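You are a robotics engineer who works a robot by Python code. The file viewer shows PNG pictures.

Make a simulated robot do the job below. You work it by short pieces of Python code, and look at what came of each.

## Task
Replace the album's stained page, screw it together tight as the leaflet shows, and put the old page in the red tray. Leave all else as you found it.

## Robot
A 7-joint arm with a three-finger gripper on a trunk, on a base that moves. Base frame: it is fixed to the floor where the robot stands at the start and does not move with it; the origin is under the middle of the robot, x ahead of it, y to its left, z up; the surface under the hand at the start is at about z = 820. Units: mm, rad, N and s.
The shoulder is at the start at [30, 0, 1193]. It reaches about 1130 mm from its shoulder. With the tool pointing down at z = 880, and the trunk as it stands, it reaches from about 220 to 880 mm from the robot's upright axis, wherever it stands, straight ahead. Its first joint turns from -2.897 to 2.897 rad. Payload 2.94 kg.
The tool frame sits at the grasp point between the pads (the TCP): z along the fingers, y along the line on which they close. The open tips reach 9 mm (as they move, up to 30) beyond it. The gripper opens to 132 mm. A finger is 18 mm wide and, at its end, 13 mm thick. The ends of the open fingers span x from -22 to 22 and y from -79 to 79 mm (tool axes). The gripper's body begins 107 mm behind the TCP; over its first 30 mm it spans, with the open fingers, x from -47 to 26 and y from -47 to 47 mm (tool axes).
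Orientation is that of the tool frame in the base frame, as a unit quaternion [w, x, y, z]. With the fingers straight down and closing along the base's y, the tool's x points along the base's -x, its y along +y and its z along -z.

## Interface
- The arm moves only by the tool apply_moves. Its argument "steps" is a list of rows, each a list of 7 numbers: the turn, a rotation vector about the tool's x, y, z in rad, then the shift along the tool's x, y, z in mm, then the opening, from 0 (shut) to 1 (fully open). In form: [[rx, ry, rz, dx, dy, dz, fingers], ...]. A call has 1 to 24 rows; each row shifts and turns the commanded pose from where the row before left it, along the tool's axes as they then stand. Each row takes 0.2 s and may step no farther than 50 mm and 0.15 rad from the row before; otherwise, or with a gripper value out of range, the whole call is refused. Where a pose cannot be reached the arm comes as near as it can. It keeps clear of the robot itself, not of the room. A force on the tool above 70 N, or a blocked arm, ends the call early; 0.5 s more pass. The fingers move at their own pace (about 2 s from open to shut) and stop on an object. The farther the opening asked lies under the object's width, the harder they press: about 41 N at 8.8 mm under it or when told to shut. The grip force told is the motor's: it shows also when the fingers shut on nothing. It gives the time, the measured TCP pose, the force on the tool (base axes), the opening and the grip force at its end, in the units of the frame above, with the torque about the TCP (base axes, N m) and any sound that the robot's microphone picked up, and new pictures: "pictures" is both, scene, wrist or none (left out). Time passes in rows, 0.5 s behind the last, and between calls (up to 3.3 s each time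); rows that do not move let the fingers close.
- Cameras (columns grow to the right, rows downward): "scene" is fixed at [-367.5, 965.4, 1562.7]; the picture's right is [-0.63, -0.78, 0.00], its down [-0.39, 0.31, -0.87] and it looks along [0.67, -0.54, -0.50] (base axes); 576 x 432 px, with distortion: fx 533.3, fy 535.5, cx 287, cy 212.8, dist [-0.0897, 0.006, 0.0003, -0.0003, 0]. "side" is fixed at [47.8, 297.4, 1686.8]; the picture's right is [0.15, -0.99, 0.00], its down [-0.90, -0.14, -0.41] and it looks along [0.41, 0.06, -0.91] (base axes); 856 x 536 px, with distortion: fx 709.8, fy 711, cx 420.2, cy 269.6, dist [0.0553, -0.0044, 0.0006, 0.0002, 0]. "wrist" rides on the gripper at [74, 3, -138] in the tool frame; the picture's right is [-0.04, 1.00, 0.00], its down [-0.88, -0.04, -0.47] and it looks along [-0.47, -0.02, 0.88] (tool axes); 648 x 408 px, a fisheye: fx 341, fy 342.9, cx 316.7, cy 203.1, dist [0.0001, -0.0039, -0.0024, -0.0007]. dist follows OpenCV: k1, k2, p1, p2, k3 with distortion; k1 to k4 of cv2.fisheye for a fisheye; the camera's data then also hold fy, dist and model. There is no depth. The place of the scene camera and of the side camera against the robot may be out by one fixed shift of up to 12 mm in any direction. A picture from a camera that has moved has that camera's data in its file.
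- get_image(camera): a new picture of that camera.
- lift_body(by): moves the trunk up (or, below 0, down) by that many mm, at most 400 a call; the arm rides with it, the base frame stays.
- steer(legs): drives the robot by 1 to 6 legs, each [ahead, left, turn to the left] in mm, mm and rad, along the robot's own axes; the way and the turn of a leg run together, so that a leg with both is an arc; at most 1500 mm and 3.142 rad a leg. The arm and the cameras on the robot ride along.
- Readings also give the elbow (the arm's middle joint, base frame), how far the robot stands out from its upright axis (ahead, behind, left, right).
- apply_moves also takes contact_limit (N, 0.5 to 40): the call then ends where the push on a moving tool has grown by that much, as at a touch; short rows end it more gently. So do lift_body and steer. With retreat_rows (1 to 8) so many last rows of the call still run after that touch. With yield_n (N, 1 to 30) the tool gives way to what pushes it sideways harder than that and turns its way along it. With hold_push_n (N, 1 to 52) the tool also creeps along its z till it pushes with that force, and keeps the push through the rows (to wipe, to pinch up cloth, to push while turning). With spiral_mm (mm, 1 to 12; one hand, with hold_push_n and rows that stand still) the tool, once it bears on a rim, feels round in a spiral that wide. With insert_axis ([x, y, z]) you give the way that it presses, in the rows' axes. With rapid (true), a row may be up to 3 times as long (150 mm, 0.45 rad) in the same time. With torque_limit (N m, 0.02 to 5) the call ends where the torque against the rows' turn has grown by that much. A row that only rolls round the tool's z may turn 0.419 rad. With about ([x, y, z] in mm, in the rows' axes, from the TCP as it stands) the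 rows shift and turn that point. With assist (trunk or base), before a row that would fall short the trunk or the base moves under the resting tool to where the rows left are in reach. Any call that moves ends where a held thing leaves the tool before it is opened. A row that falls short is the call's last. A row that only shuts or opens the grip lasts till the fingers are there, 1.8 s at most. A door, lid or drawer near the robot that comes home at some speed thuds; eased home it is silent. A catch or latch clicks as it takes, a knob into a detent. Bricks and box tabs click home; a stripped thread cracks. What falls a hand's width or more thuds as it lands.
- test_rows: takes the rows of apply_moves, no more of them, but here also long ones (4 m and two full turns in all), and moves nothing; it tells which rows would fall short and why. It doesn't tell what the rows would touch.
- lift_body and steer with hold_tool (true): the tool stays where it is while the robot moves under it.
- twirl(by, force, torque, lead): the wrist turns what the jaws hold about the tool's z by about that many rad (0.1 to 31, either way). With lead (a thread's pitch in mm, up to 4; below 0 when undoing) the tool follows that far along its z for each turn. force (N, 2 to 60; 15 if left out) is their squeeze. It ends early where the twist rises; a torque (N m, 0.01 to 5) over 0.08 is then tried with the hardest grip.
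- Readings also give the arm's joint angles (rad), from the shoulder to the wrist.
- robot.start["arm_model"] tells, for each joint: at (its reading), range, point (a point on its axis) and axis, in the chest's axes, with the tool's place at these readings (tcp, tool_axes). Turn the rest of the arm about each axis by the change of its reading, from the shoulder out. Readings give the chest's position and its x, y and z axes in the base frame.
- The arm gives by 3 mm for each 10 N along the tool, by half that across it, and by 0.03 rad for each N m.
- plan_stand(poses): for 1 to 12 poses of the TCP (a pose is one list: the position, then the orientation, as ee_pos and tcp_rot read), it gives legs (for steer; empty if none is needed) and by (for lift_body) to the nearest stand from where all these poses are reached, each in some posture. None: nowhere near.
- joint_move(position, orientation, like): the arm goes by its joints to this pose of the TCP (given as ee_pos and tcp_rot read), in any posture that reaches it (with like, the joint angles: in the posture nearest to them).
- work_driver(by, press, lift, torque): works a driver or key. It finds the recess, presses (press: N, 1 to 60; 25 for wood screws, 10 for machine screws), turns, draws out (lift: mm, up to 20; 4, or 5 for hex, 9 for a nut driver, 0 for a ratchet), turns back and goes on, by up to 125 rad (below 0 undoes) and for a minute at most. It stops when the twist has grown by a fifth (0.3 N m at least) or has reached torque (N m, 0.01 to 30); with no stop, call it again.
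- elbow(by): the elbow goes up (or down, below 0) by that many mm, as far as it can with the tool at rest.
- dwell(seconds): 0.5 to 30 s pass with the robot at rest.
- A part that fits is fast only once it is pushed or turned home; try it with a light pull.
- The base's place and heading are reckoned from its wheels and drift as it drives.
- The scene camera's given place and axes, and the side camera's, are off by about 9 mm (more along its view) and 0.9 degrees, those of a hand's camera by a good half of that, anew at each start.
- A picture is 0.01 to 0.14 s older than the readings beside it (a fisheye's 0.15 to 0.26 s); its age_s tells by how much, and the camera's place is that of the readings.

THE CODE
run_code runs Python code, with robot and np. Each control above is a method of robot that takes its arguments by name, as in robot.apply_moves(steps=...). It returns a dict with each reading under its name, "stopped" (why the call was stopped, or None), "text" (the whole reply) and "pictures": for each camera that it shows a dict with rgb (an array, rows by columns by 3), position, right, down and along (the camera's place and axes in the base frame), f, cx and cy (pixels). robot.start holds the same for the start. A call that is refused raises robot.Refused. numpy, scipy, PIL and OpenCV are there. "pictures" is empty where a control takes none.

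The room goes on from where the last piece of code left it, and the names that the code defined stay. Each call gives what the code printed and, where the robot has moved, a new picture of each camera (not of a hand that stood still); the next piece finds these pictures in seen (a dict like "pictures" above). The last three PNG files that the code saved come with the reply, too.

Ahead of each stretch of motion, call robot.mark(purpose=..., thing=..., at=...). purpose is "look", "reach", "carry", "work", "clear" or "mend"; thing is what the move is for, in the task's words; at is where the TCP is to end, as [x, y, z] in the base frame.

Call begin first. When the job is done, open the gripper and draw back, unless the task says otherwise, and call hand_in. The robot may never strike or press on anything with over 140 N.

Request:
begin()

```text
The code runs in /workdir/runs/start0.
time: 0.0
ee_pos: [469.2, 194.8, 1052.4]
tcp_rot: [0.0, 0.0, 1.0, 0.0]
force: [-0.2, -0.8, -0.5]
wrist_torque: [0.0, 0.0, -0.03]
finger_gap: 132.0
grasp_force: 0.1
joint angles: [-0.415, 0.113, 0.356, 1.922, 0.0, 0.749, 0.415]
elbow: [180.4, 68.3, 1597.3]
trunk travel left (down, up): [-257.0, 283.0]
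robot x, y, heading: [0.3, -3.0, -0.002]
stands out: [534.0, 270.0, 283.0, 270.0]
chest position: [4.4, 2.6, 1192.1]
chest axes: [[1.0, 0.0, -0.0036], [0.0, 1.0, -0.0023], [0.0036, 0.0023, 1.0]]
at 0 s; pictures: scene, wrist, side
```

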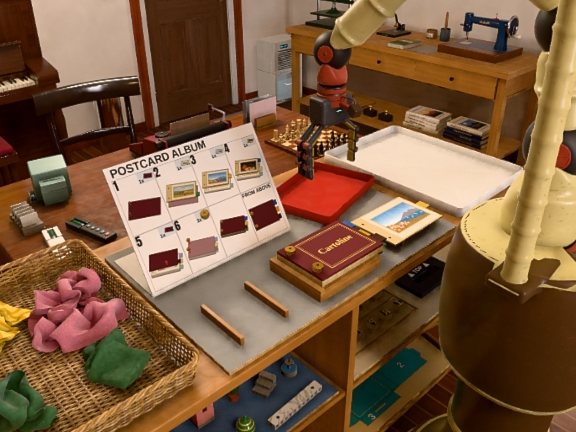

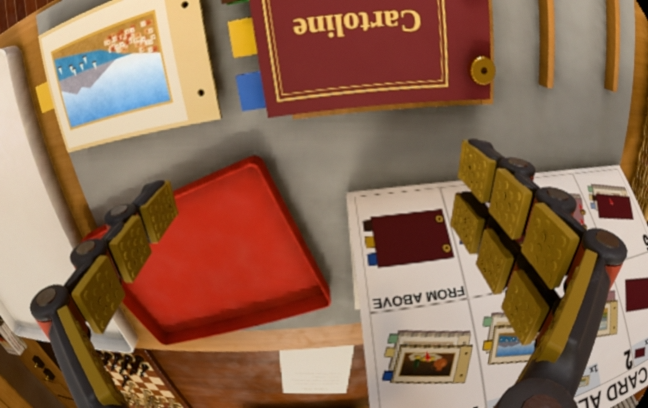

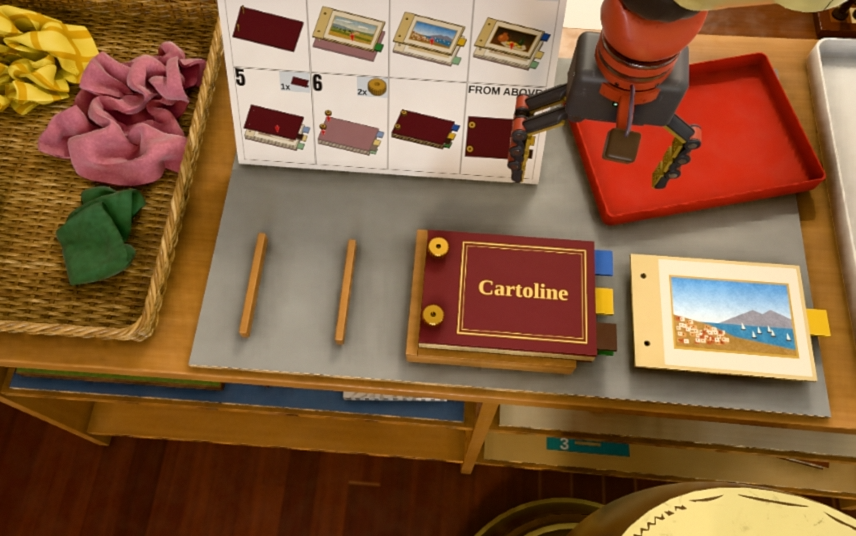

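```python
from PIL import Image
import cv2, json
S=robot.start
print(S.keys())
for k,v in S.items():
    if k not in('pictures','text'): print(k,v)
for n,p in S['pictures'].items():
    print(n,{k:v for k,v in p.items() if k!='rgb'})
def crop(p,box,s,name):
    im=Image.fromarray(np.asarray(p['rgb']).astype(np.uint8)).crop(box)
    im=im.resize((int(im.width*s),int(im.height*s)),Image.LANCZOS); im.save(name)
P=S['pictures']
crop(P['scene'],(95,115,305,305),5,'a.png')
crop(P['side'],(210,0,570,195),4,'b.png')
crop(P['side'],(390,210,850,400),3.2,'c.png')
```

```text
dict_keys(['stopped', 'text', 'time', 'ee_pos', 'tcp_rot', 'force', 'wrist_torque', 'finger_gap', 'grasp_force', 'joint angles', 'elbow', 'trunk travel left (down, up)', 'robot x, y, heading', 'stands out', 'chest position', 'chest axes', 'pictures', 'arm_model'])
stopped None
time 0.0
ee_pos [469.2, 194.8, 1052.4]
tcp_rot [0.0, 0.0, 1.0, 0.0]
force [-0.2, -0.8, -0.5]
wrist_torque [0.0, 0.0, -0.03]
finger_gap 132.0
grasp_force 0.1
joint angles [-0.415, 0.113, 0.356, 1.922, 0.0, 0.749, 0.415]
elbow [180.4, 68.3, 1597.3]
trunk travel left (down, up) [-257.0, 283.0]
robot x, y, heading [0.3, -3.0, -0.002]
stands out [534.0, 270.0, 283.0, 270.0]
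chest position [4.4, 2.6, 1192.1]
chest axes [[1.0, 0.0, -0.0036], [0.0, 1.0, -0.0023], [0.0036, 0.0023, 1.0]]
arm_model {'at': [-0.41504, 0.1131, 0.35587, 1.92161, 0.00017, 0.74805, 0.41504], 'range': [[-2.86234, 2.86234], [-1.46608, 2.05949], [-0.45379, 1.65806], [0.03491, 2.56563], [-2.86234, 2.86234], [-2.00713, 2.00713], [-3.00197, 3.00197]], 'point': [[26.4, -2.3, -176.8], [25.7, -2.7, 1.2], [48.0, 6.9, 223.4], [173.8, 62.2, 404.7], [284.3, 111.0, 337.0], [460.4, 188.7, 132.6], [460.8, 188.9, 62.6]], 'axis': [[0.0036, 0.0023, -1.0], [-0.4032, 0.9151, 0.0007], [-0.4032, 0.9151, 0.0007], [-0.4032, 0.9151, 0.0007], [0.6271, 0.2768, -0.7281], [-0.4032, 0.9151, 0.0008], [0.0063, 0.0036, -1.0]], 'slides': [False, False, False, False, False, False, False], 'tcp': [462.0, 189.6, -135.4], 'tool_axes': [[-1.0, 0.0001, -0.0063], [0.0, 1.0, 0.0036], [0.0063, 0.0036, -1.0]]}
scene {'position': array([-367.5,  965.4, 1562.7]), 'right': array([-0.6265, -0.7795,  0.    ]), 'down': array([-0.3909,  0.3141, -0.8652]), 'along': array([ 0.6744, -0.542 , -0.5014]), 'f': 533.3, 'cx': 287.0, 'cy': 212.8, 'fy': 535.5, 'dist': array([-0.0897,  0.006 ,  0.0003, -0.0003,  0.    ]), 'model': 'radial', 'age_s': 0.028}
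wrist {'position': array([ 396. ,  196.6, 1187.9]), 'right': array([ 0.044 ,  0.9991, -0.0011]), 'down': array([ 0.8791, -0.0381,  0.4751]), 'along': array([ 0.4745, -0.0219, -0.88  ]), 'f': 341.0, 'cx': 316.7, 'cy': 203.1, 'fy': 342.9, 'dist': array([ 0.0001, -0.0039, -0.0024, -0.0007]), 'model': 'fisheye', 'age_s': 0.19}
side {'position': array([  47.8,  297.4, 1686.8]), 'right': array([ 0.1515, -0.9885,  0.    ]), 'down': array([-0.9013, -0.1382, -0.4106]), 'along': array([ 0.4059,  0.0622, -0.9118]), 'f': 709.8, 'cx': 420.2, 'cy': 269.6, 'fy': 711.0, 'dist': array([ 0.0553, -0.0044,  0.0006,  0.0002,  0.    ]), 'model': 'radial', 'age_s': 0.023}
at 0 s; pictures: a.png, b.png, c.png
```

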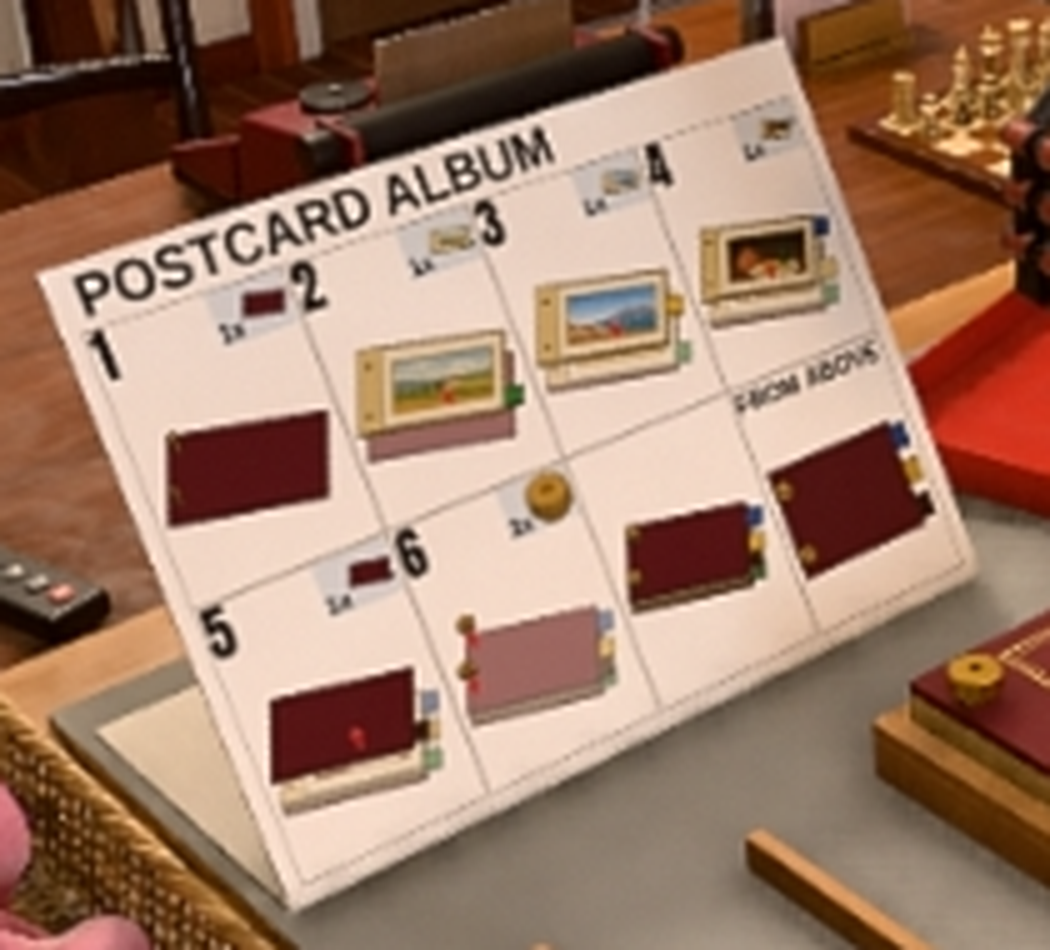

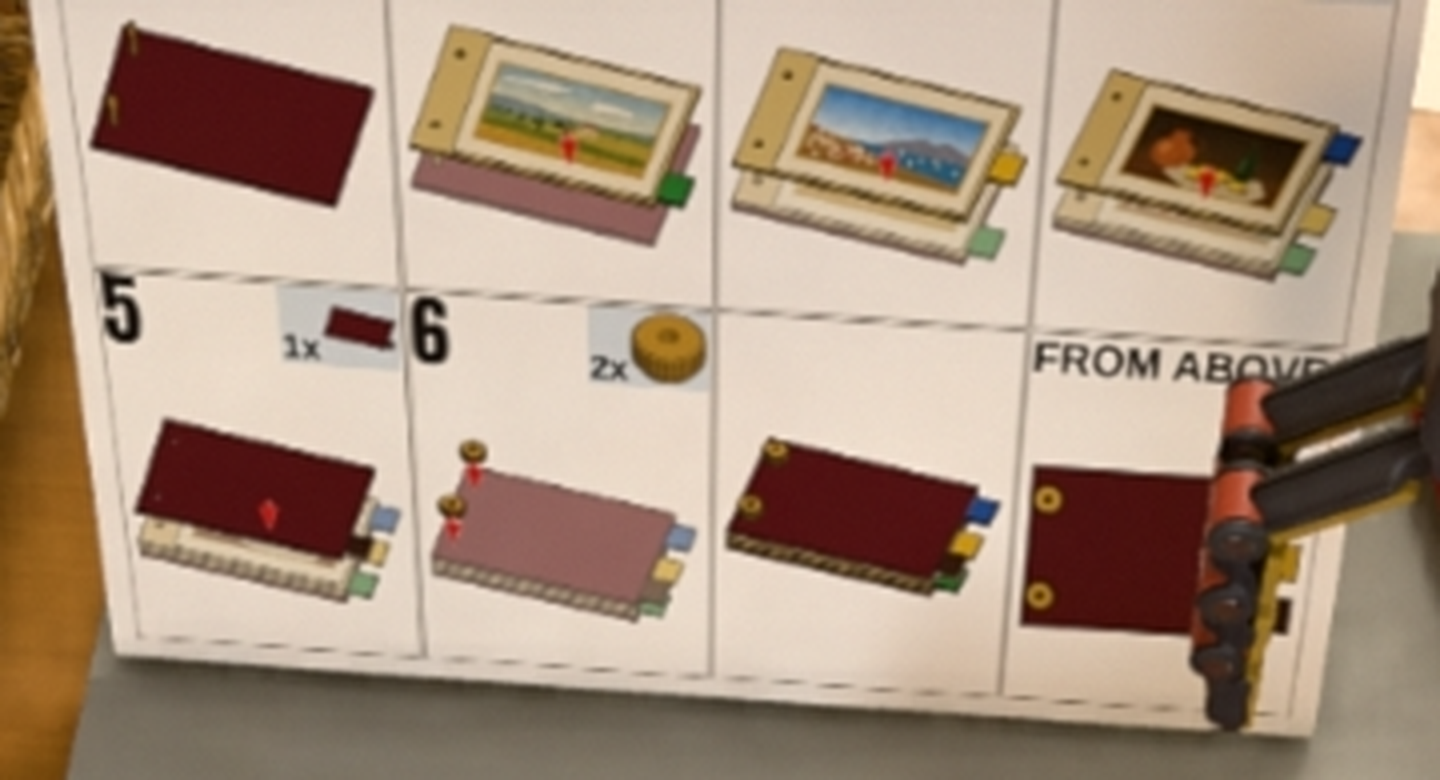

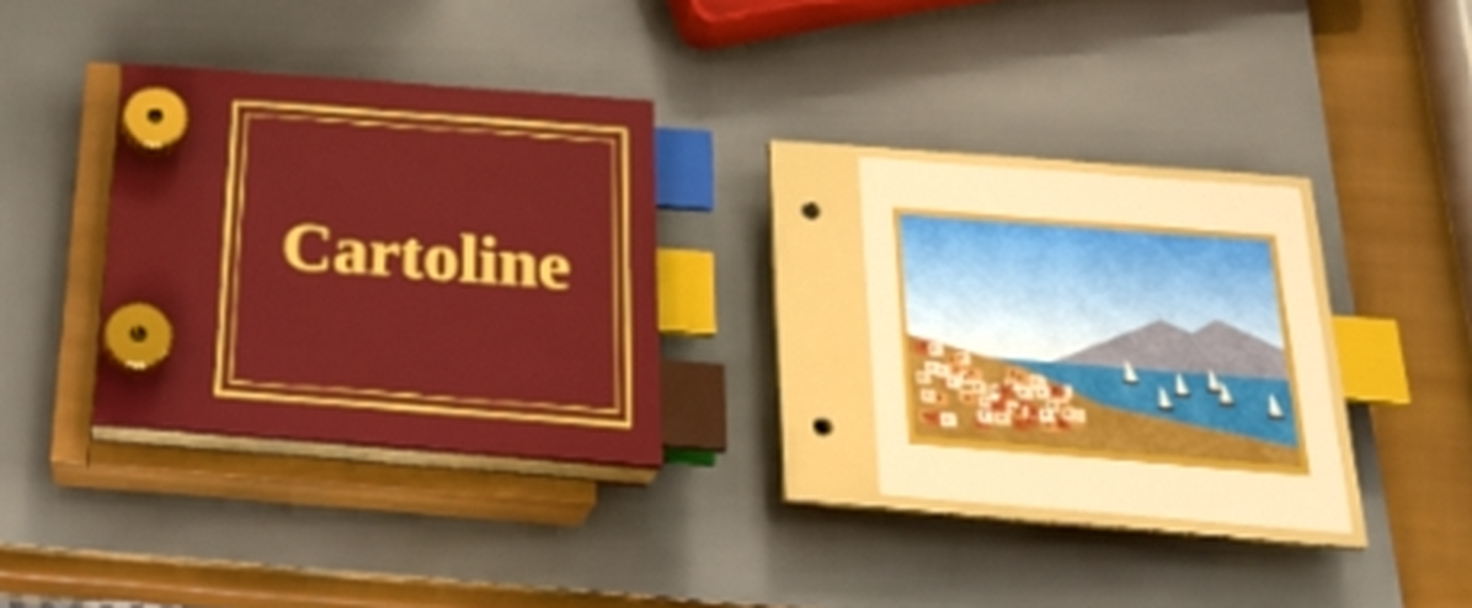

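```python
crop(P['scene'],(180,175,460,355),5,'a.png')
crop(P['wrist'],(0,0,648,408),2.4,'b.png')
crop(P['scene'],(260,185,450,310),8,'c.png')
```

```text
at 0 s; pictures: a.png, b.png, c.png
```

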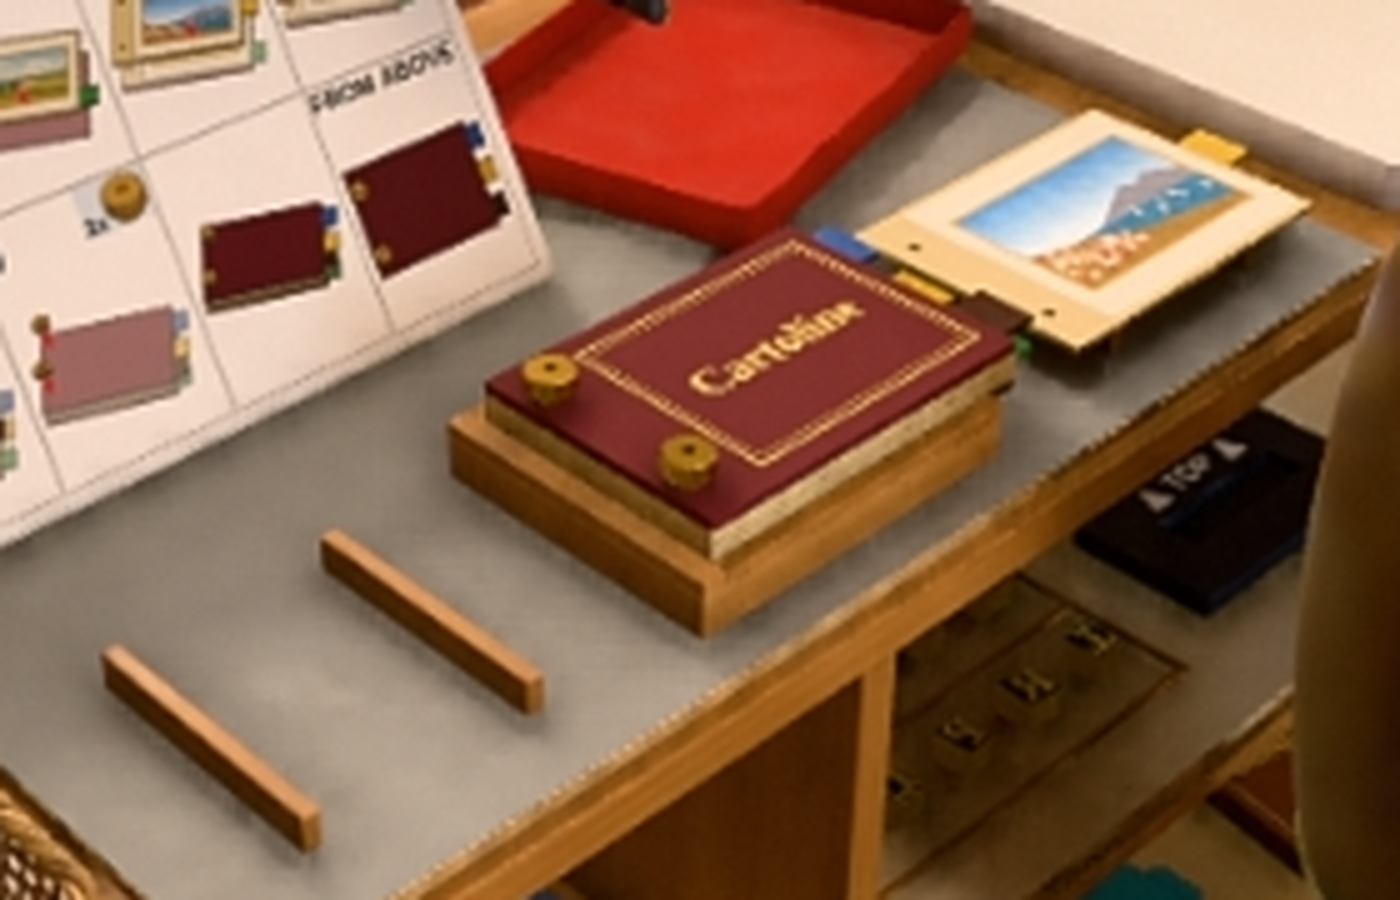

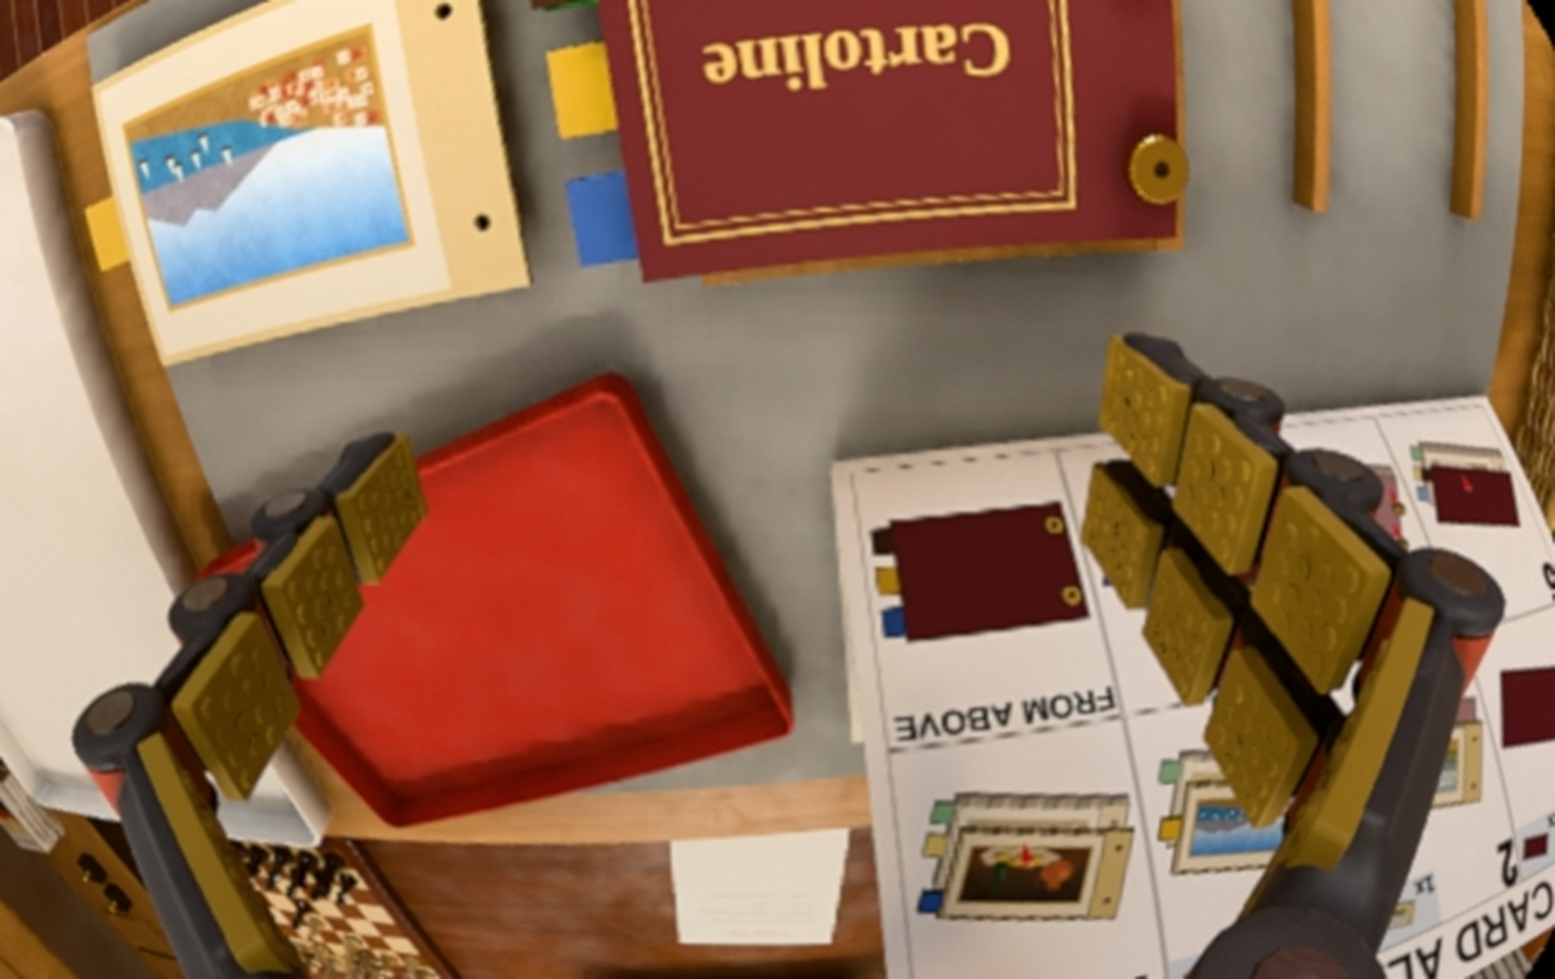

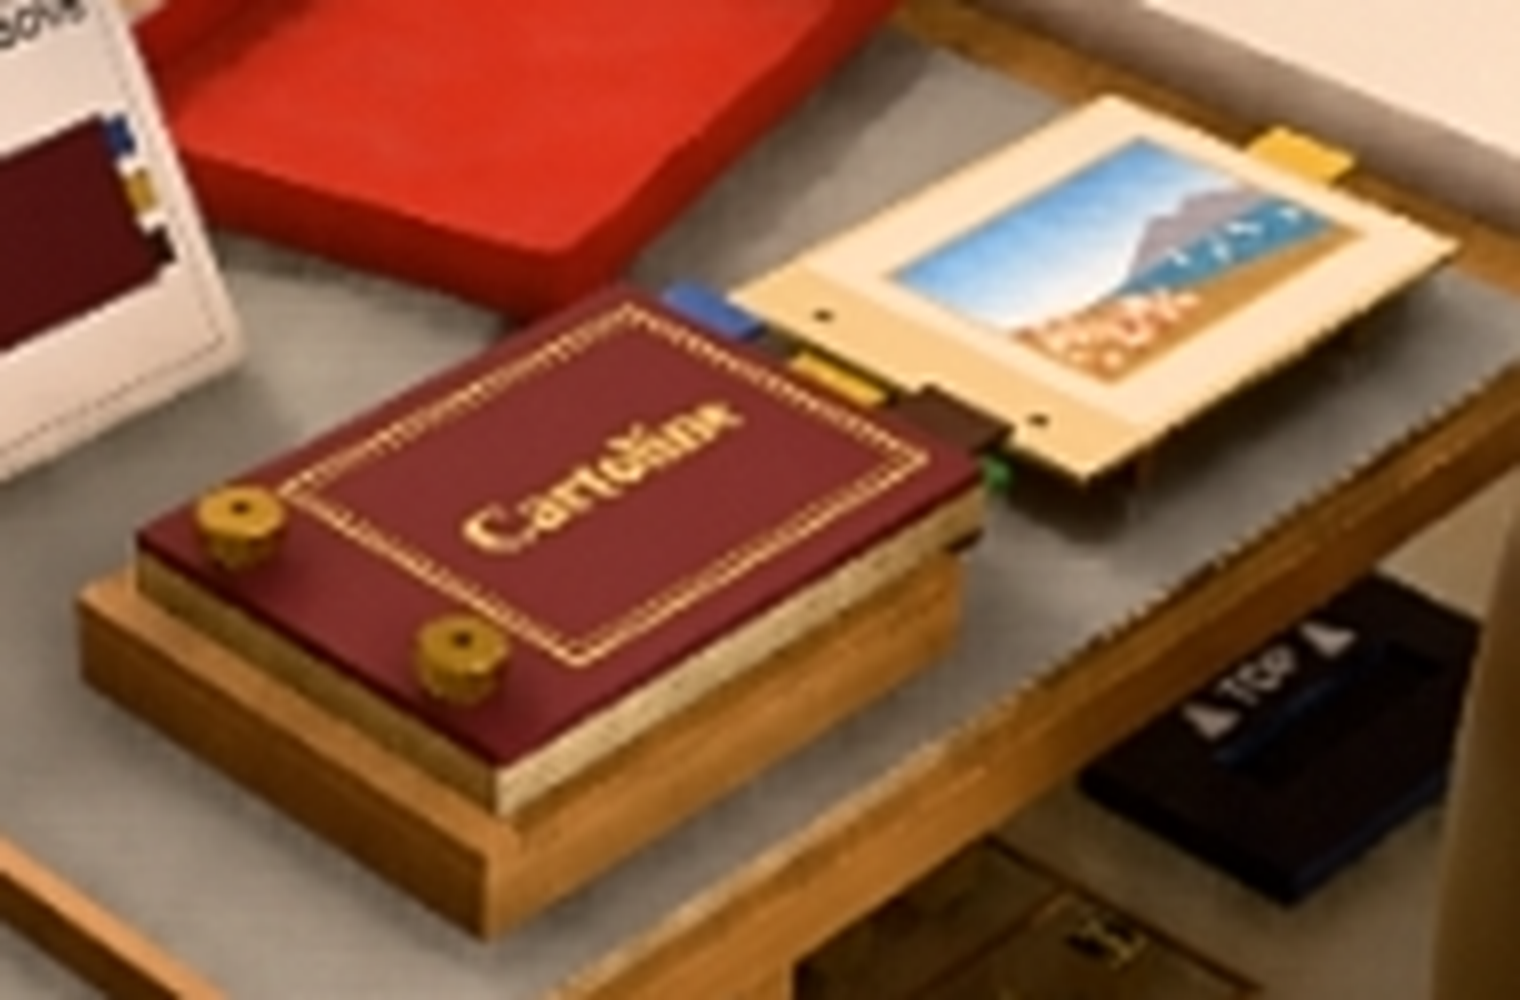

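```python
from scipy.spatial.transform import Rotation as Rot
from scipy.optimize import least_squares
np.set_printoptions(precision=2,suppress=True,linewidth=160)
def camR(p):
    R=np.array([p['right'],p['down'],p['along']],float)
    u,s,vt=np.linalg.svd(R); return u@vt
def K(p): return np.array([[p['f'],0,p['cx']],[0,p['fy'],p['cy']],[0,0,1.]])
def ray(p,uv):
    uv=np.array(uv,float).reshape(-1,1,2)
    if p['model']=='fisheye': n=cv2.fisheye.undistortPoints(uv,K(p),np.array(p['dist'],float))
    else: n=cv2.undistortPoints(uv,K(p),np.array(p['dist'],float))
    n=n.reshape(-1,2); d=np.c_[n,np.ones(len(n))]@camR(p)
    d/=np.linalg.norm(d,axis=1)[:,None]
    return d[0] if len(d)==1 else d
def proj(p,X):
    X=np.array(X,float).reshape(-1,3); c=(X-p['position'])@camR(p).T
    D=p['dist']
    if p['model']=='fisheye':
        r=np.hypot(c[:,0],c[:,1])+1e-12; th=np.arctan2(r,c[:,2])
        td=th*(1+D[0]*th**2+D[1]*th**4+D[2]*th**6+D[3]*th**8)
        x=c[:,0]/r*td; y=c[:,1]/r*td
    else:
        a=c[:,0]/c[:,2]; b=c[:,1]/c[:,2]; r2=a*a+b*b
        k=1+D[0]*r2+D[1]*r2**2+D[4]*r2**3
        x=a*k+2*D[2]*a*b+D[3]*(r2+2*a*a); y=b*k+D[2]*(r2+2*b*b)+2*D[3]*a*b
    o=np.c_[p['f']*x+p['cx'],p['fy']*y+p['cy']]
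    return o[0] if len(o)==1 else o
def onz(p,uv,z):
    d=ray(p,uv); o=np.array(p['position'])
    if d.ndim==1: return o+d*(z-o[2])/d[2]
    return o+d*((z-o[2])/d[:,2])[:,None]
def tri(obs):
    A=np.zeros((3,3));b=np.zeros(3)
    for p,uv in obs:
        d=ray(p,uv);M=np.eye(3)-np.outer(d,d);A+=M;b+=M@p['position']
    X=np.linalg.solve(A,b)
    return X,[np.round(proj(p,X)-uv,1) for p,uv in obs]
sc=lambda x,y:(260+(x+.5)/8-.5,185+(y+.5)/8-.5)
sa=lambda x,y:(180+(x+.5)/5-.5,175+(y+.5)/5-.5)
sd=lambda x,y:(390+(x+.5)/3.2-.5,210+(y+.5)/3.2-.5)
wr=lambda x,y:((x+.5)/2.4-.5,(y+.5)/2.4-.5)
pts={
'nutF':dict(scene=sc(241,508),side=sd(155,116),wrist=wr(1161,169)),
'nutN':dict(scene=sc(462,638),side=sd(138,333)),
'covFL':dict(scene=sc(137,533),side=sd(122,65),wrist=wr(1178,236)),
'covNL':dict(scene=sc(499,762),side=sd(92,424)),
'covFR':dict(scene=sc(622,283),side=sd(654,101),wrist=wr(643,281)),
'covNR':dict(scene=sc(984,462),side=sd(662,464)),
'goldFL':dict(scene=sc(272,494),side=sd(233,101),wrist=wr(1075,208)),
'goldFR':dict(scene=sc(632,304),side=sd(628,128),wrist=wr(667,244)),
'newFL':dict(scene=sc(726,295),side=sd(769,141),wrist=wr(530,285)),
'newFR':dict(scene=sc(1110,94),side=sd(1311,179),wrist=wr(165,365)),
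'newNR':dict(scene=sc(1460,243),side=sd(1367,547),wrist=wr(93,88)),
'newNL':dict(scene=sc(1085,478),side=sd(784,499)),
'holeF':dict(scene=sc(823,316),side=sd(811,210),wrist=wr(482,222)),
'holeN':dict(scene=sc(1038,420),side=sd(823,427),wrist=wr(443,11)),
'blueF':dict(scene=sc(682,281),side=sd(712,130),wrist=wr(581,266)),
'ntabF':dict(scene=sc(1279,127),side=sd(1397,320),wrist=wr(101,270)),
'ntabN':dict(scene=sc(1356,159),side=sd(1410,403),wrist=wr(86,207)),
'rail1F':dict(scene=sa(329,535),side=(352.5,240),wrist=wr(1318,209)),
'rail2F':dict(scene=sa(112,651),side=(262,234),wrist=wr(1473,218)),
}
for k,v in pts.items():
    X,e=tri([(P[c],uv) for c,uv in v.items()])
    X2,e2=tri([(P[c],uv) for c,uv in v.items() if c!='wrist'])
    print(k,X,e,X2)
```

```text
nutF [422.36 336.35 897.31] [array([-4.7, -4.5]), array([-3.1,  8.4]), array([-8.5, -2.6])] [430.09 328.93 884.37]
nutN [340.42 322.97 884.9 ] [array([-4.1, -2. ]), array([3.3, 7.7])] [340.42 322.97 884.9 ]
covFL [449.64 353.31 882.71] [array([-4.8, -4.8]), array([-3.2,  8.2]), array([-8.4, -3.4])] [457.81 345.78 868.78]
covNL [309.14 335.93 866.82] [array([-3.9, -1.8]), array([3. , 7.1])] [309.14 335.93 866.82]
covFR [472.6  139.57 868.8 ] [array([-4.4, -2.2]), array([-1.1,  8.6]), array([-6.3,  0.6])] [477.71 132.7  862.84]
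covNR [327.68 123.15 864.65] [array([-3.4, -1.2]), array([3.2, 6.7])] [327.68 123.15 864.65]
goldFL [442.25 308.31 879.49] [array([-4.5, -4.2]), array([-3.5,  8.1]), array([-8.6, -2.1])] [450.75 299.96 866.08]
goldFR [457.15 150.33 872.56] [array([-4.5, -2.3]), array([-1.5,  8.6]), array([-7.1,  0.3])] [462.57 142.83 865.86]
newFL [477.51  85.15 840.09] [array([-4.1, -1.6]), array([0.3, 8. ]), array([-4.1,  0.8])] [480.76  80.33 836.7 ]
newFR [ 497.2  -135.45  833.75] [array([-2.6, -1.8]), array([3.9, 8. ]), array([2.1, 0.9])] [ 501.59 -138.17  828.59]
newNR [ 340.29 -137.77  843.87] [array([-1.6, -2.6]), array([2. , 9.2]), array([3.1, 2.4])] [ 349.52 -147.36  829.99]
newNL [330.9   70.1  835.15] [array([-3.5, -1.1]), array([3.4, 6.8])] [330.9   70.1  835.15]
holeF [448.43  67.36 839.15] [array([-3.6, -1.7]), array([0.3, 8.9]), array([-3. ,  2.3])] [453.65  61.91 834.04]
holeN [354.59  63.54 844.82] [array([-2.6, -2. ]), array([-0.7,  9.3]), array([-1.6,  3.9])] [362.59  56.06 835.05]
blueF [467.51 114.47 861.47] [array([-3.5, -1.8]), array([-0.9,  8.3]), array([-4.5,  1.9])] [473.24 108.16 855.66]
ntabF [ 436.95 -160.11  839.25] [array([-1.8, -2.4]), array([3.3, 8.6]), array([3.5, 1.5])] [ 445.33 -167.03  828.19]
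ntabN [ 401.2  -159.25  842.28] [array([-1.5, -2.5]), array([2.4, 8.9]), array([3.3, 2.2])] [ 410.97 -168.41  829.08]
rail1F [436.84 450.43 850.29] [array([-4.7, -5.2]), array([-2.8,  8. ]), array([-6.5, -2.7])] [444.82 444.9  835.9 ]
rail2F [427.06 567.47 851.99] [array([-4.9, -5.7]), array([-1.8,  7.8]), array([-5. , -2.8])] [433.59 564.39 839.04]
at 0 s; pictures: none, as the robot has not moved
```

```python
def grab(cam,n=1):
    ims=[]
    for i in range(n):
        r=robot.get_image(camera=cam); p=r['pictures'][cam]; ims.append(np.asarray(p['rgb'],float))
    p=dict(p); p['rgb']=np.mean(ims,0); p['sd']=np.std(ims,0).mean(); p['r']={k:v for k,v in r.items() if k!='pictures'}
    return p
V0={c:grab(c,4) for c in('scene','side','wrist')}
for c in V0: print(c,V0[c]['sd'],V0[c]['position'],V0[c]['along'],V0[c]['r'])
def cropi(p,box,s,gamma=1.0):
    a=np.clip(np.asarray(p['rgb'],float),0,255); a=(255*(a/255)**gamma).round().astype(np.uint8)
    im=Image.fromarray(a).crop(box)
    return im.resize((int(im.width*s),int(im.height*s)),Image.BICUBIC)
def side_by(ims,name):
    W=sum(i.width for i in ims);H=max(i.height for i in ims);o=Image.new('RGB',(W,H));x=0
    for i in ims:o.paste(i,(x,0));x+=i.width
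    o.save(name)
cropi(V0['scene'],(280,20,380,190),6,0.7).save('a.png')
cropi(V0['side'],(495,0,725,200),5,0.7).save('b.png')
cropi(V0['side'],(395,220,635,385),6,0.8).save('c.png')
```

```text
scene 0.5920508819939502 [-367.5  965.4 1562.7] [ 0.67 -0.54 -0.5 ] {'stopped': None, 'text': 'taken', 'taken': ''}
side 0.6248342066037964 [  47.8  297.4 1686.8] [ 0.41  0.06 -0.91] {'stopped': None, 'text': 'taken', 'taken': ''}
wrist 2.280716156083243 [ 396.   196.6 1187.9] [ 0.47 -0.02 -0.88] {'stopped': None, 'text': 'taken', 'taken': ''}
at 0 s; pictures: a.png, b.png, c.png
```

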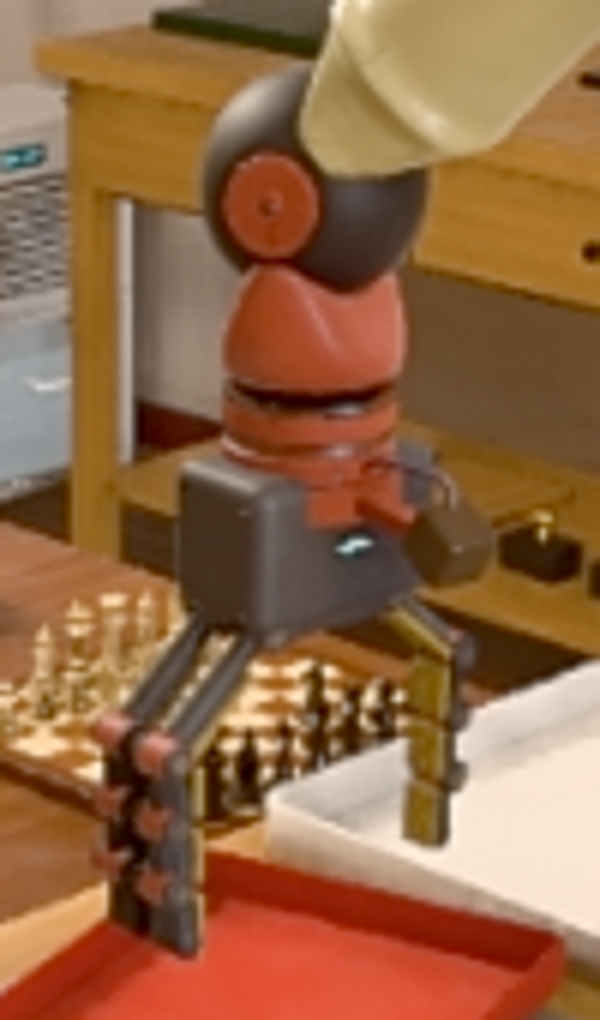

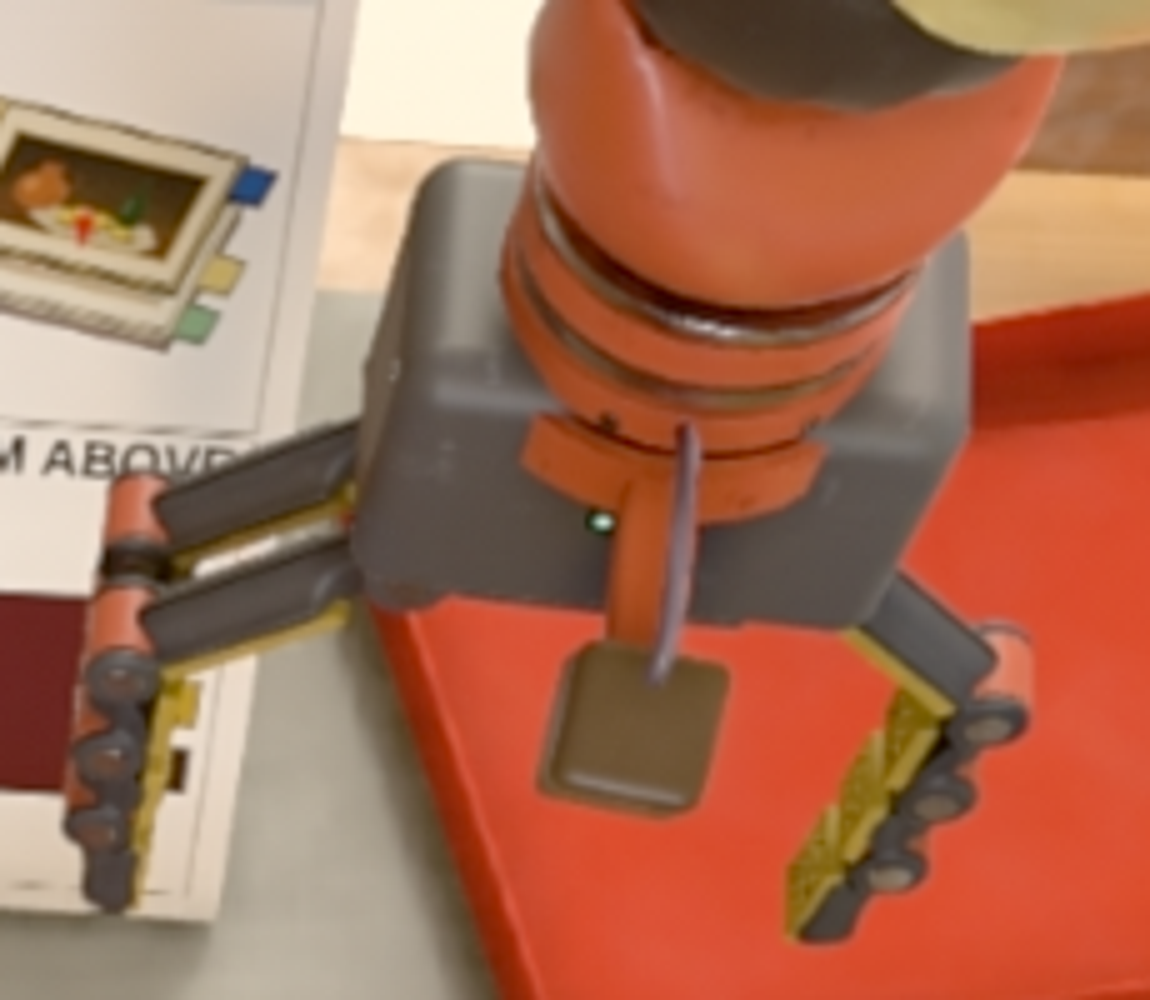

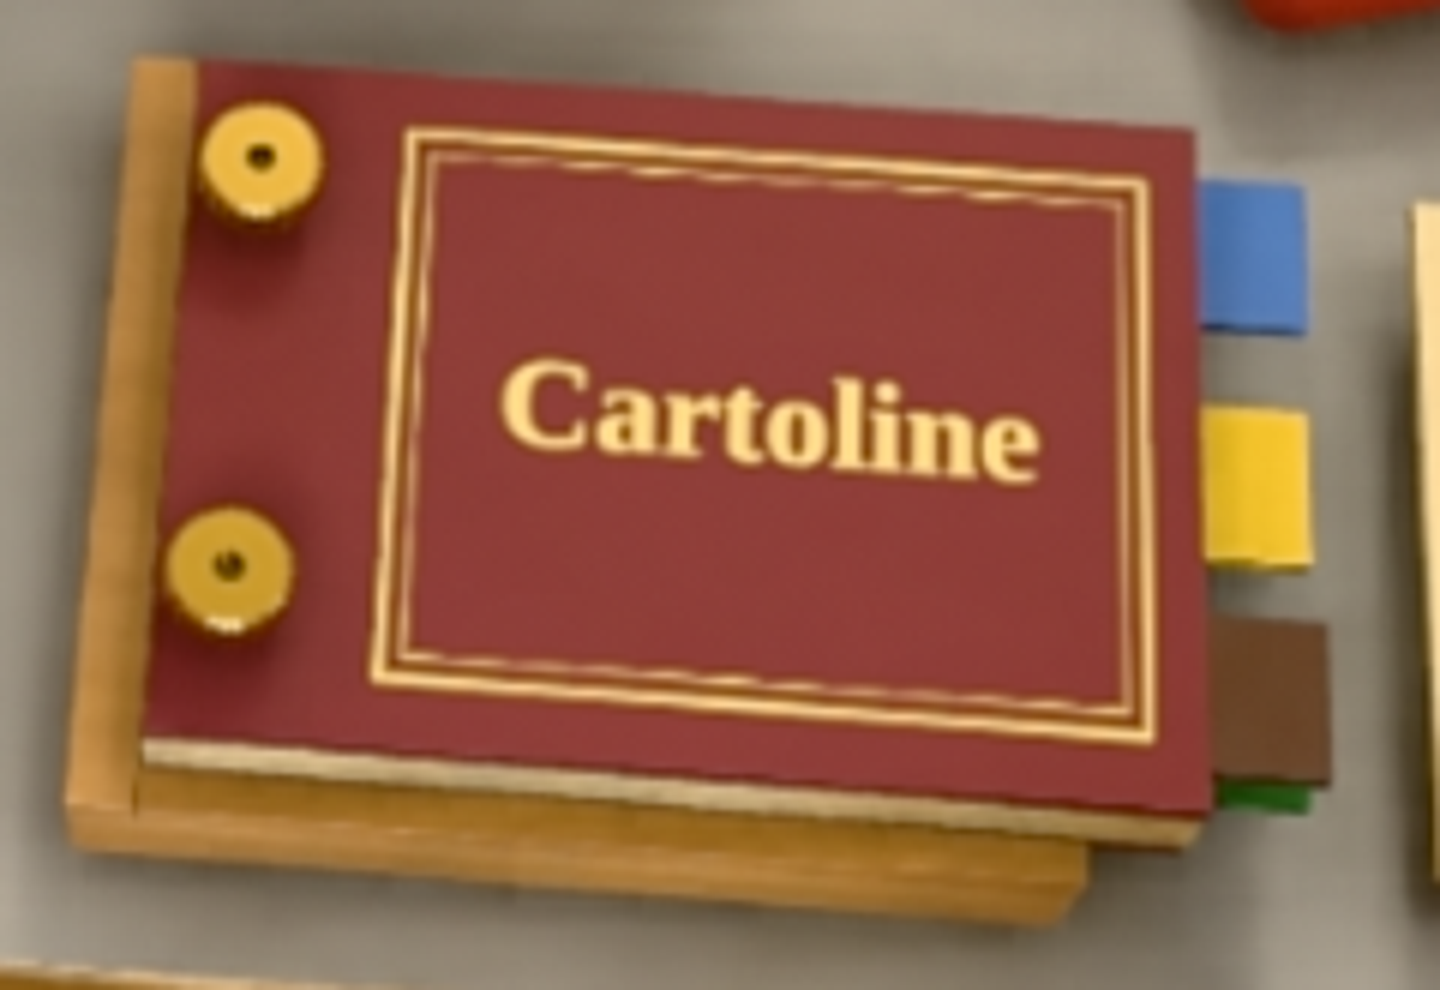

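```python
def q2R(q): return Rot.from_quat([q[1],q[2],q[3],q[0]]).as_matrix()
def adj(p,v):
    q=dict(p); R=camR(p)@Rot.from_rotvec(v[3:6]).as_matrix().T
    q['position']=np.array(p['position'])+v[:3]; q['right'],q['down'],q['along']=R; return q
R0=q2R(S['tcp_rot']); t0=np.array(S['ee_pos'])
cs=lambda x0,y0,s:(lambda x,y:(x0+(x+.5)/s-.5,y0+(y+.5)/s-.5))
f1=cs(280,20,6); f2=cs(495,0,5)
fing=[((9,-66,9),dict(wrist=wr(408,435),side=f2(787,937),scene=f1(432,846))),
((-9,-66,9),dict(wrist=wr(427,503),scene=f1(405,836))),
((22,66,9),dict(wrist=wr(1112,340),side=f2(139,905),scene=f1(203,950))),
((4,66,9),dict(wrist=wr(1101,425))),((-4,66,9),dict(wrist=wr(1093,465))),((-22,66,9),dict(wrist=wr(1082,538)))]
for X,o in fing:
    print(X,{c:np.round(proj(P[c],t0+R0@np.array(X))-uv,1) for c,uv in o.items()})
names=list(pts); cams=['scene','side','wrist']
X0=np.array([tri([(P[c],uv) for c,uv in pts[k].items()])[0] for k in names])
lev=[['covFL','covNL','covFR','covNR','goldFL','goldFR'],['newFL','newFR','newNR','newNL','holeF','holeN','ntabF','ntabN'],['nutF','nutN'],['rail1F','rail2F']]
def res(v):
    C={c:adj(P[c],v[6*i:6*i+6]) for i,c in enumerate(cams)}; X=dict(zip(names,v[18:].reshape(-1,3))); r=[]
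    for k in names:
        for c,uv in pts[k].items(): r+=list((proj(C[c],X[k])-uv)/(0.5 if 'rail' not in k else 1.5))
    for Xf,o in fing:
        for c,uv in o.items(): r+=list((proj(C[c],t0+R0@np.array(Xf))-uv)/(2 if c=='wrist' else 1))
    for i,(a,b) in enumerate([(10,.016),(10,.016),(4,.008)]): r+=list(v[6*i:6*i+3]/a)+list(v[6*i+3:6*i+6]/b)
    for g in lev:
        z=np.array([X[k][2] for k in g]); r+=list((z-z.mean())/0.3)
    return np.array(r)
s=least_squares(res,np.r_[np.zeros(18),X0.ravel()],loss='soft_l1')
print(s.cost); 
for i,c in enumerate(cams): print(c,s.x[6*i:6*i+3],np.degrees(s.x[6*i+3:6*i+6]))
XB=dict(zip(names,s.x[18:].reshape(-1,3)))
for k in names: print(k,XB[k])
CAL={c:s.x[6*i:6*i+6].copy() for i,c in enumerate(cams)}
d=lambda a,b:np.linalg.norm(XB[a]-XB[b])
print(d('nutF','nutN'),d('holeF','holeN'),d('covFL','covFR'),d('covFL','covNL'),d('newFL','newFR'),d('newFL','newNL'),d('ntabF','ntabN'))
```

```text
(9, -66, 9) {'wrist': array([15.4,  2.5]), 'side': array([-11.8,   1.7]), 'scene': array([-8.7, -5.3])}
(-9, -66, 9) {'wrist': array([14.9,  5.9]), 'scene': array([-9.4, -6. ])}
(22, 66, 9) {'wrist': array([-5.2,  6.1]), 'side': array([-10.1,   2.5]), 'scene': array([-9. , -5.7])}
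(4, 66, 9) {'wrist': array([-5. ,  5.4])}
(-4, 66, 9) {'wrist': array([-3.8,  3.2])}
(-22, 66, 9) {'wrist': array([-4.1,  3.2])}
16.750550915426665
scene [-0.61  8.68 10.93] [ 0.13 -0.48  0.54]
side [ 1.97  5.69 -7.03] [0.11 0.11 0.35]
wrist [  6.8    2.   -10.56] [ 0.19 -0.19  0.12]
nutF [430.41 342.98 898.06]
nutN [341.94 336.35 898.12]
covFL [457.97 360.56 882.62]
covNL [309.99 348.75 882.51]
covFR [474.55 152.79 882.55]
covNR [327.86 141.58 882.58]
goldFL [449.34 315.17 882.52]
goldFR [461.18 162.44 882.62]
newFL [478.94 101.16 855.13]
newFR [ 494.72 -105.96  855.07]
newNR [ 347.64 -117.38  855.09]
newNL [330.92  90.69 855.13]
holeF [450.66  84.06 855.13]
holeN [361.73  77.02 855.13]
blueF [468.56 128.72 876.5 ]
ntabF [ 439.44 -134.35  855.14]
ntabN [ 405.93 -136.33  855.16]
rail1F [445.39 457.79 848.56]
rail2F [435.67 576.07 848.56]
88.71681682921358 89.2150835399487 208.43000424831843 148.4496360547601 207.71752114975754 148.39053234834086 33.56481517024915
at 0 s; pictures: none, as the robot has not moved
```

```python
from scipy.spatial.transform import Slerp
from scipy.ndimage import gaussian_filter1d
ST={'r':S,'g':1.0}
LOG=[]
def upd(r,show=True):
    ST['r']=r; LOG.append({k:v for k,v in r.items() if k!='pictures'})
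    if show:
        R=q2R(r['tcp_rot'])
        print('t',r['time'],'pos',r['ee_pos'],'yaw %.2f'%np.degrees(np.arctan2(-R[0,1],R[1,1])),'z',np.round(R[:,2]*1000,1),'F',r['force'],'T',r['wrist_torque'],'gap',r['finger_gap'],'gf',r['grasp_force'],'stop',r['stopped'])
    return r
def cur(): return np.array(ST['r']['ee_pos'],float),q2R(ST['r']['tcp_rot'])
RD=np.diag([-1.,1,-1])
def ori(yaw,tilt=0):
    # yaw (deg): heading of tool -x (where the camera looks); tilt (deg): fingers point toward that heading
    return Rot.from_euler('z',yaw,degrees=True).as_matrix()@Rot.from_euler('y',-tilt,degrees=True).as_matrix()@RD
def rows_from(poses,p0,R0):
    rows=[]
    for p,R,g in poses:
        rv=Rot.from_matrix(R0.T@R).as_rotvec(); d=R0.T@(p-p0)
        rows.append([*map(float,rv),*map(float,d),float(np.clip(g,0,1))]); p0,R0=p,R
    return rows
def plan(wps,v=40,w=0.135,rnd=12,start=None,ramp=2.0):
    p0,R0=cur() if start is None else start
    Ps=[p0];Rs=[R0];Gs=[ST['g']]
    for p,R,g in wps:
        Ps.append(np.array(p,float));Rs.append(Rs[-1] if R is None else R);Gs.append(Gs[-1] if g is None else g)
    L=[max(np.linalg.norm(Ps[i+1]-Ps[i])/v,Rot.from_matrix(Rs[i].T@Rs[i+1]).magnitude()/w,1e-3) for i in range(len(wps))]
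    s=np.r_[0,np.cumsum(L)]; N=2000; u=np.linspace(0,s[-1],N)
    Pd=np.array([np.interp(u,s,np.array(Ps)[:,k]) for k in range(3)]).T
    if len(wps)>1 and rnd>0:
        sg=rnd/v/s[-1]*N; pad=min(int(4*sg)+1,N-1)
        E=np.r_[2*Pd[0]-Pd[pad:0:-1],Pd,2*Pd[-1]-Pd[-2:-pad-2:-1]]
        Pd=gaussian_filter1d(E,sg,axis=0)[pad:-pad]
    n=max(1,int(np.ceil(s[-1]+ramp-0.5))) 
    while True:
        k=np.arange(n)+.5; sp=np.minimum(1,np.minimum(k,n-k)/ramp) if ramp>0 else np.ones(n)
        sp=sp/sp.sum()*s[-1]
        if sp.max()<=1.0: break
        n+=1
    uu=np.minimum(np.cumsum(sp),s[-1]); sl=Slerp(s,Rot.from_matrix(Rs))
    poses=[(np.array([np.interp(x,u,Pd[:,k]) for k in range(3)]),sl(x).as_matrix(),Gs[min(np.searchsorted(s,x-1e-9),len(Gs)-1)]) for x in uu]
    poses[-1]=(Ps[-1],Rs[-1],Gs[-1])
    return rows_from(poses,p0,R0),poses
def run(rows,**kw):
    for i in range(0,len(rows),24):
        r=robot.apply_moves(steps=rows[i:i+24],**kw); ST['g']=rows[i:i+24][-1][6]; upd(r)
        if r['stopped']: break
    return r
def go(wps,v=40,w=0.135,rnd=12,ramp=2.0,**kw):
    rows,_=plan(wps,v,w,rnd,ramp=ramp); return run(rows,**kw)
VIEWS={'v0':dict(V0,pose=(t0,R0),r=S)}
def snap(name,n=3):
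    VIEWS[name]={c:grab(c,n if c=='wrist' else 1) for c in('scene','side','wrist')}; VIEWS[name]['pose']=cur(); VIEWS[name]['r']=LOG[-1]; return VIEWS[name]
side=adj(P['side'],CAL['side']); scene=adj(P['scene'],CAL['scene'])
print('leaflet',onz(side,[(237,164),(538,185)],825))
print('mat NL',tri([(side,(190,365)),(scene,(228,375))]),'mat NR',tri([(side,(830,416)),(scene,sa(1383,256))]))
rows,_=plan([((430,342,975),ori(-85),46/132)])
print(len(rows),robot.test_rows(steps=rows)['text'])
robot.mark(purpose='reach',thing='far nut of the album',at=[430,342,915])
r=run(rows); print(r['text'])
v=snap('v1'); cropi(v['wrist'],(0,0,648,408),2.4).save('a.png')
print({k:x for k,x in v['wrist'].items() if k!='rgb'})
```

```text
leaflet [[548.2  645.68 825.  ]
 [580.64 223.8  825.  ]]
mat NL (array([256.72, 627.56, 823.05]), [array([-0.2, -0.4]), array([0.3, 0.2])]) mat NR (array([ 316.04, -144.15,  825.73]), [array([0.3, 0.4]), array([-0.2, -0. ])])
13 every row is in reach
t 3.7 pos [428.2, 340.4, 976.9] yaw -84.81 z [    2.8     0.1 -1000. ] F [-0.6, 0.7, -0.7] T [0.0, 0.0, 0.0] gap 45.9 gf 0.0 stop None
time: 3.7
ee_pos: [428.2, 340.4, 976.9]
tcp_rot: [0.001, 0.674, 0.738, 0.001]
force: [-0.6, 0.7, -0.7]
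wrist_torque: [0.0, 0.0, 0.0]
finger_gap: 45.9
grasp_force: 0.0
joint angles: [-0.707, 0.279, 0.417, 1.805, -0.003, 0.637, 2.19]
elbow: [206.6, 155.2, 1553.3]
joints allow a turn about the tool's z of: [0.698, -5.061]
trunk travel left (down, up): [-257.0, 283.0]
robot x, y, heading: [0.3, -3.0, -0.002]
stands out: [494.0, 270.0, 435.0, 270.0]
chest position: [3.8, 3.7, 1192.2]
chest axes: [[1.0, 0.0, -0.0035], [0.0, 1.0, -0.0034], [0.0035, 0.0034, 1.0]]
{'position': array([ 425.4,  413.4, 1112.5]), 'right': array([1.  , 0.05, 0.  ]), 'down': array([ 0.04, -0.88,  0.48]), 'along': array([ 0.02, -0.48, -0.88]), 'f': 341.0, 'cx': 316.7, 'cy': 203.1, 'fy': 342.9, 'dist': array([ 0., -0., -0., -0.]), 'model': 'fisheye', 'age_s': 0.179, 'sd': np.float64(1.0360661911411722), 'r': {'stopped': None, 'text': 'taken', 'taken': ''}}
at 4 s; pictures: scene, wrist, side, a.png
```

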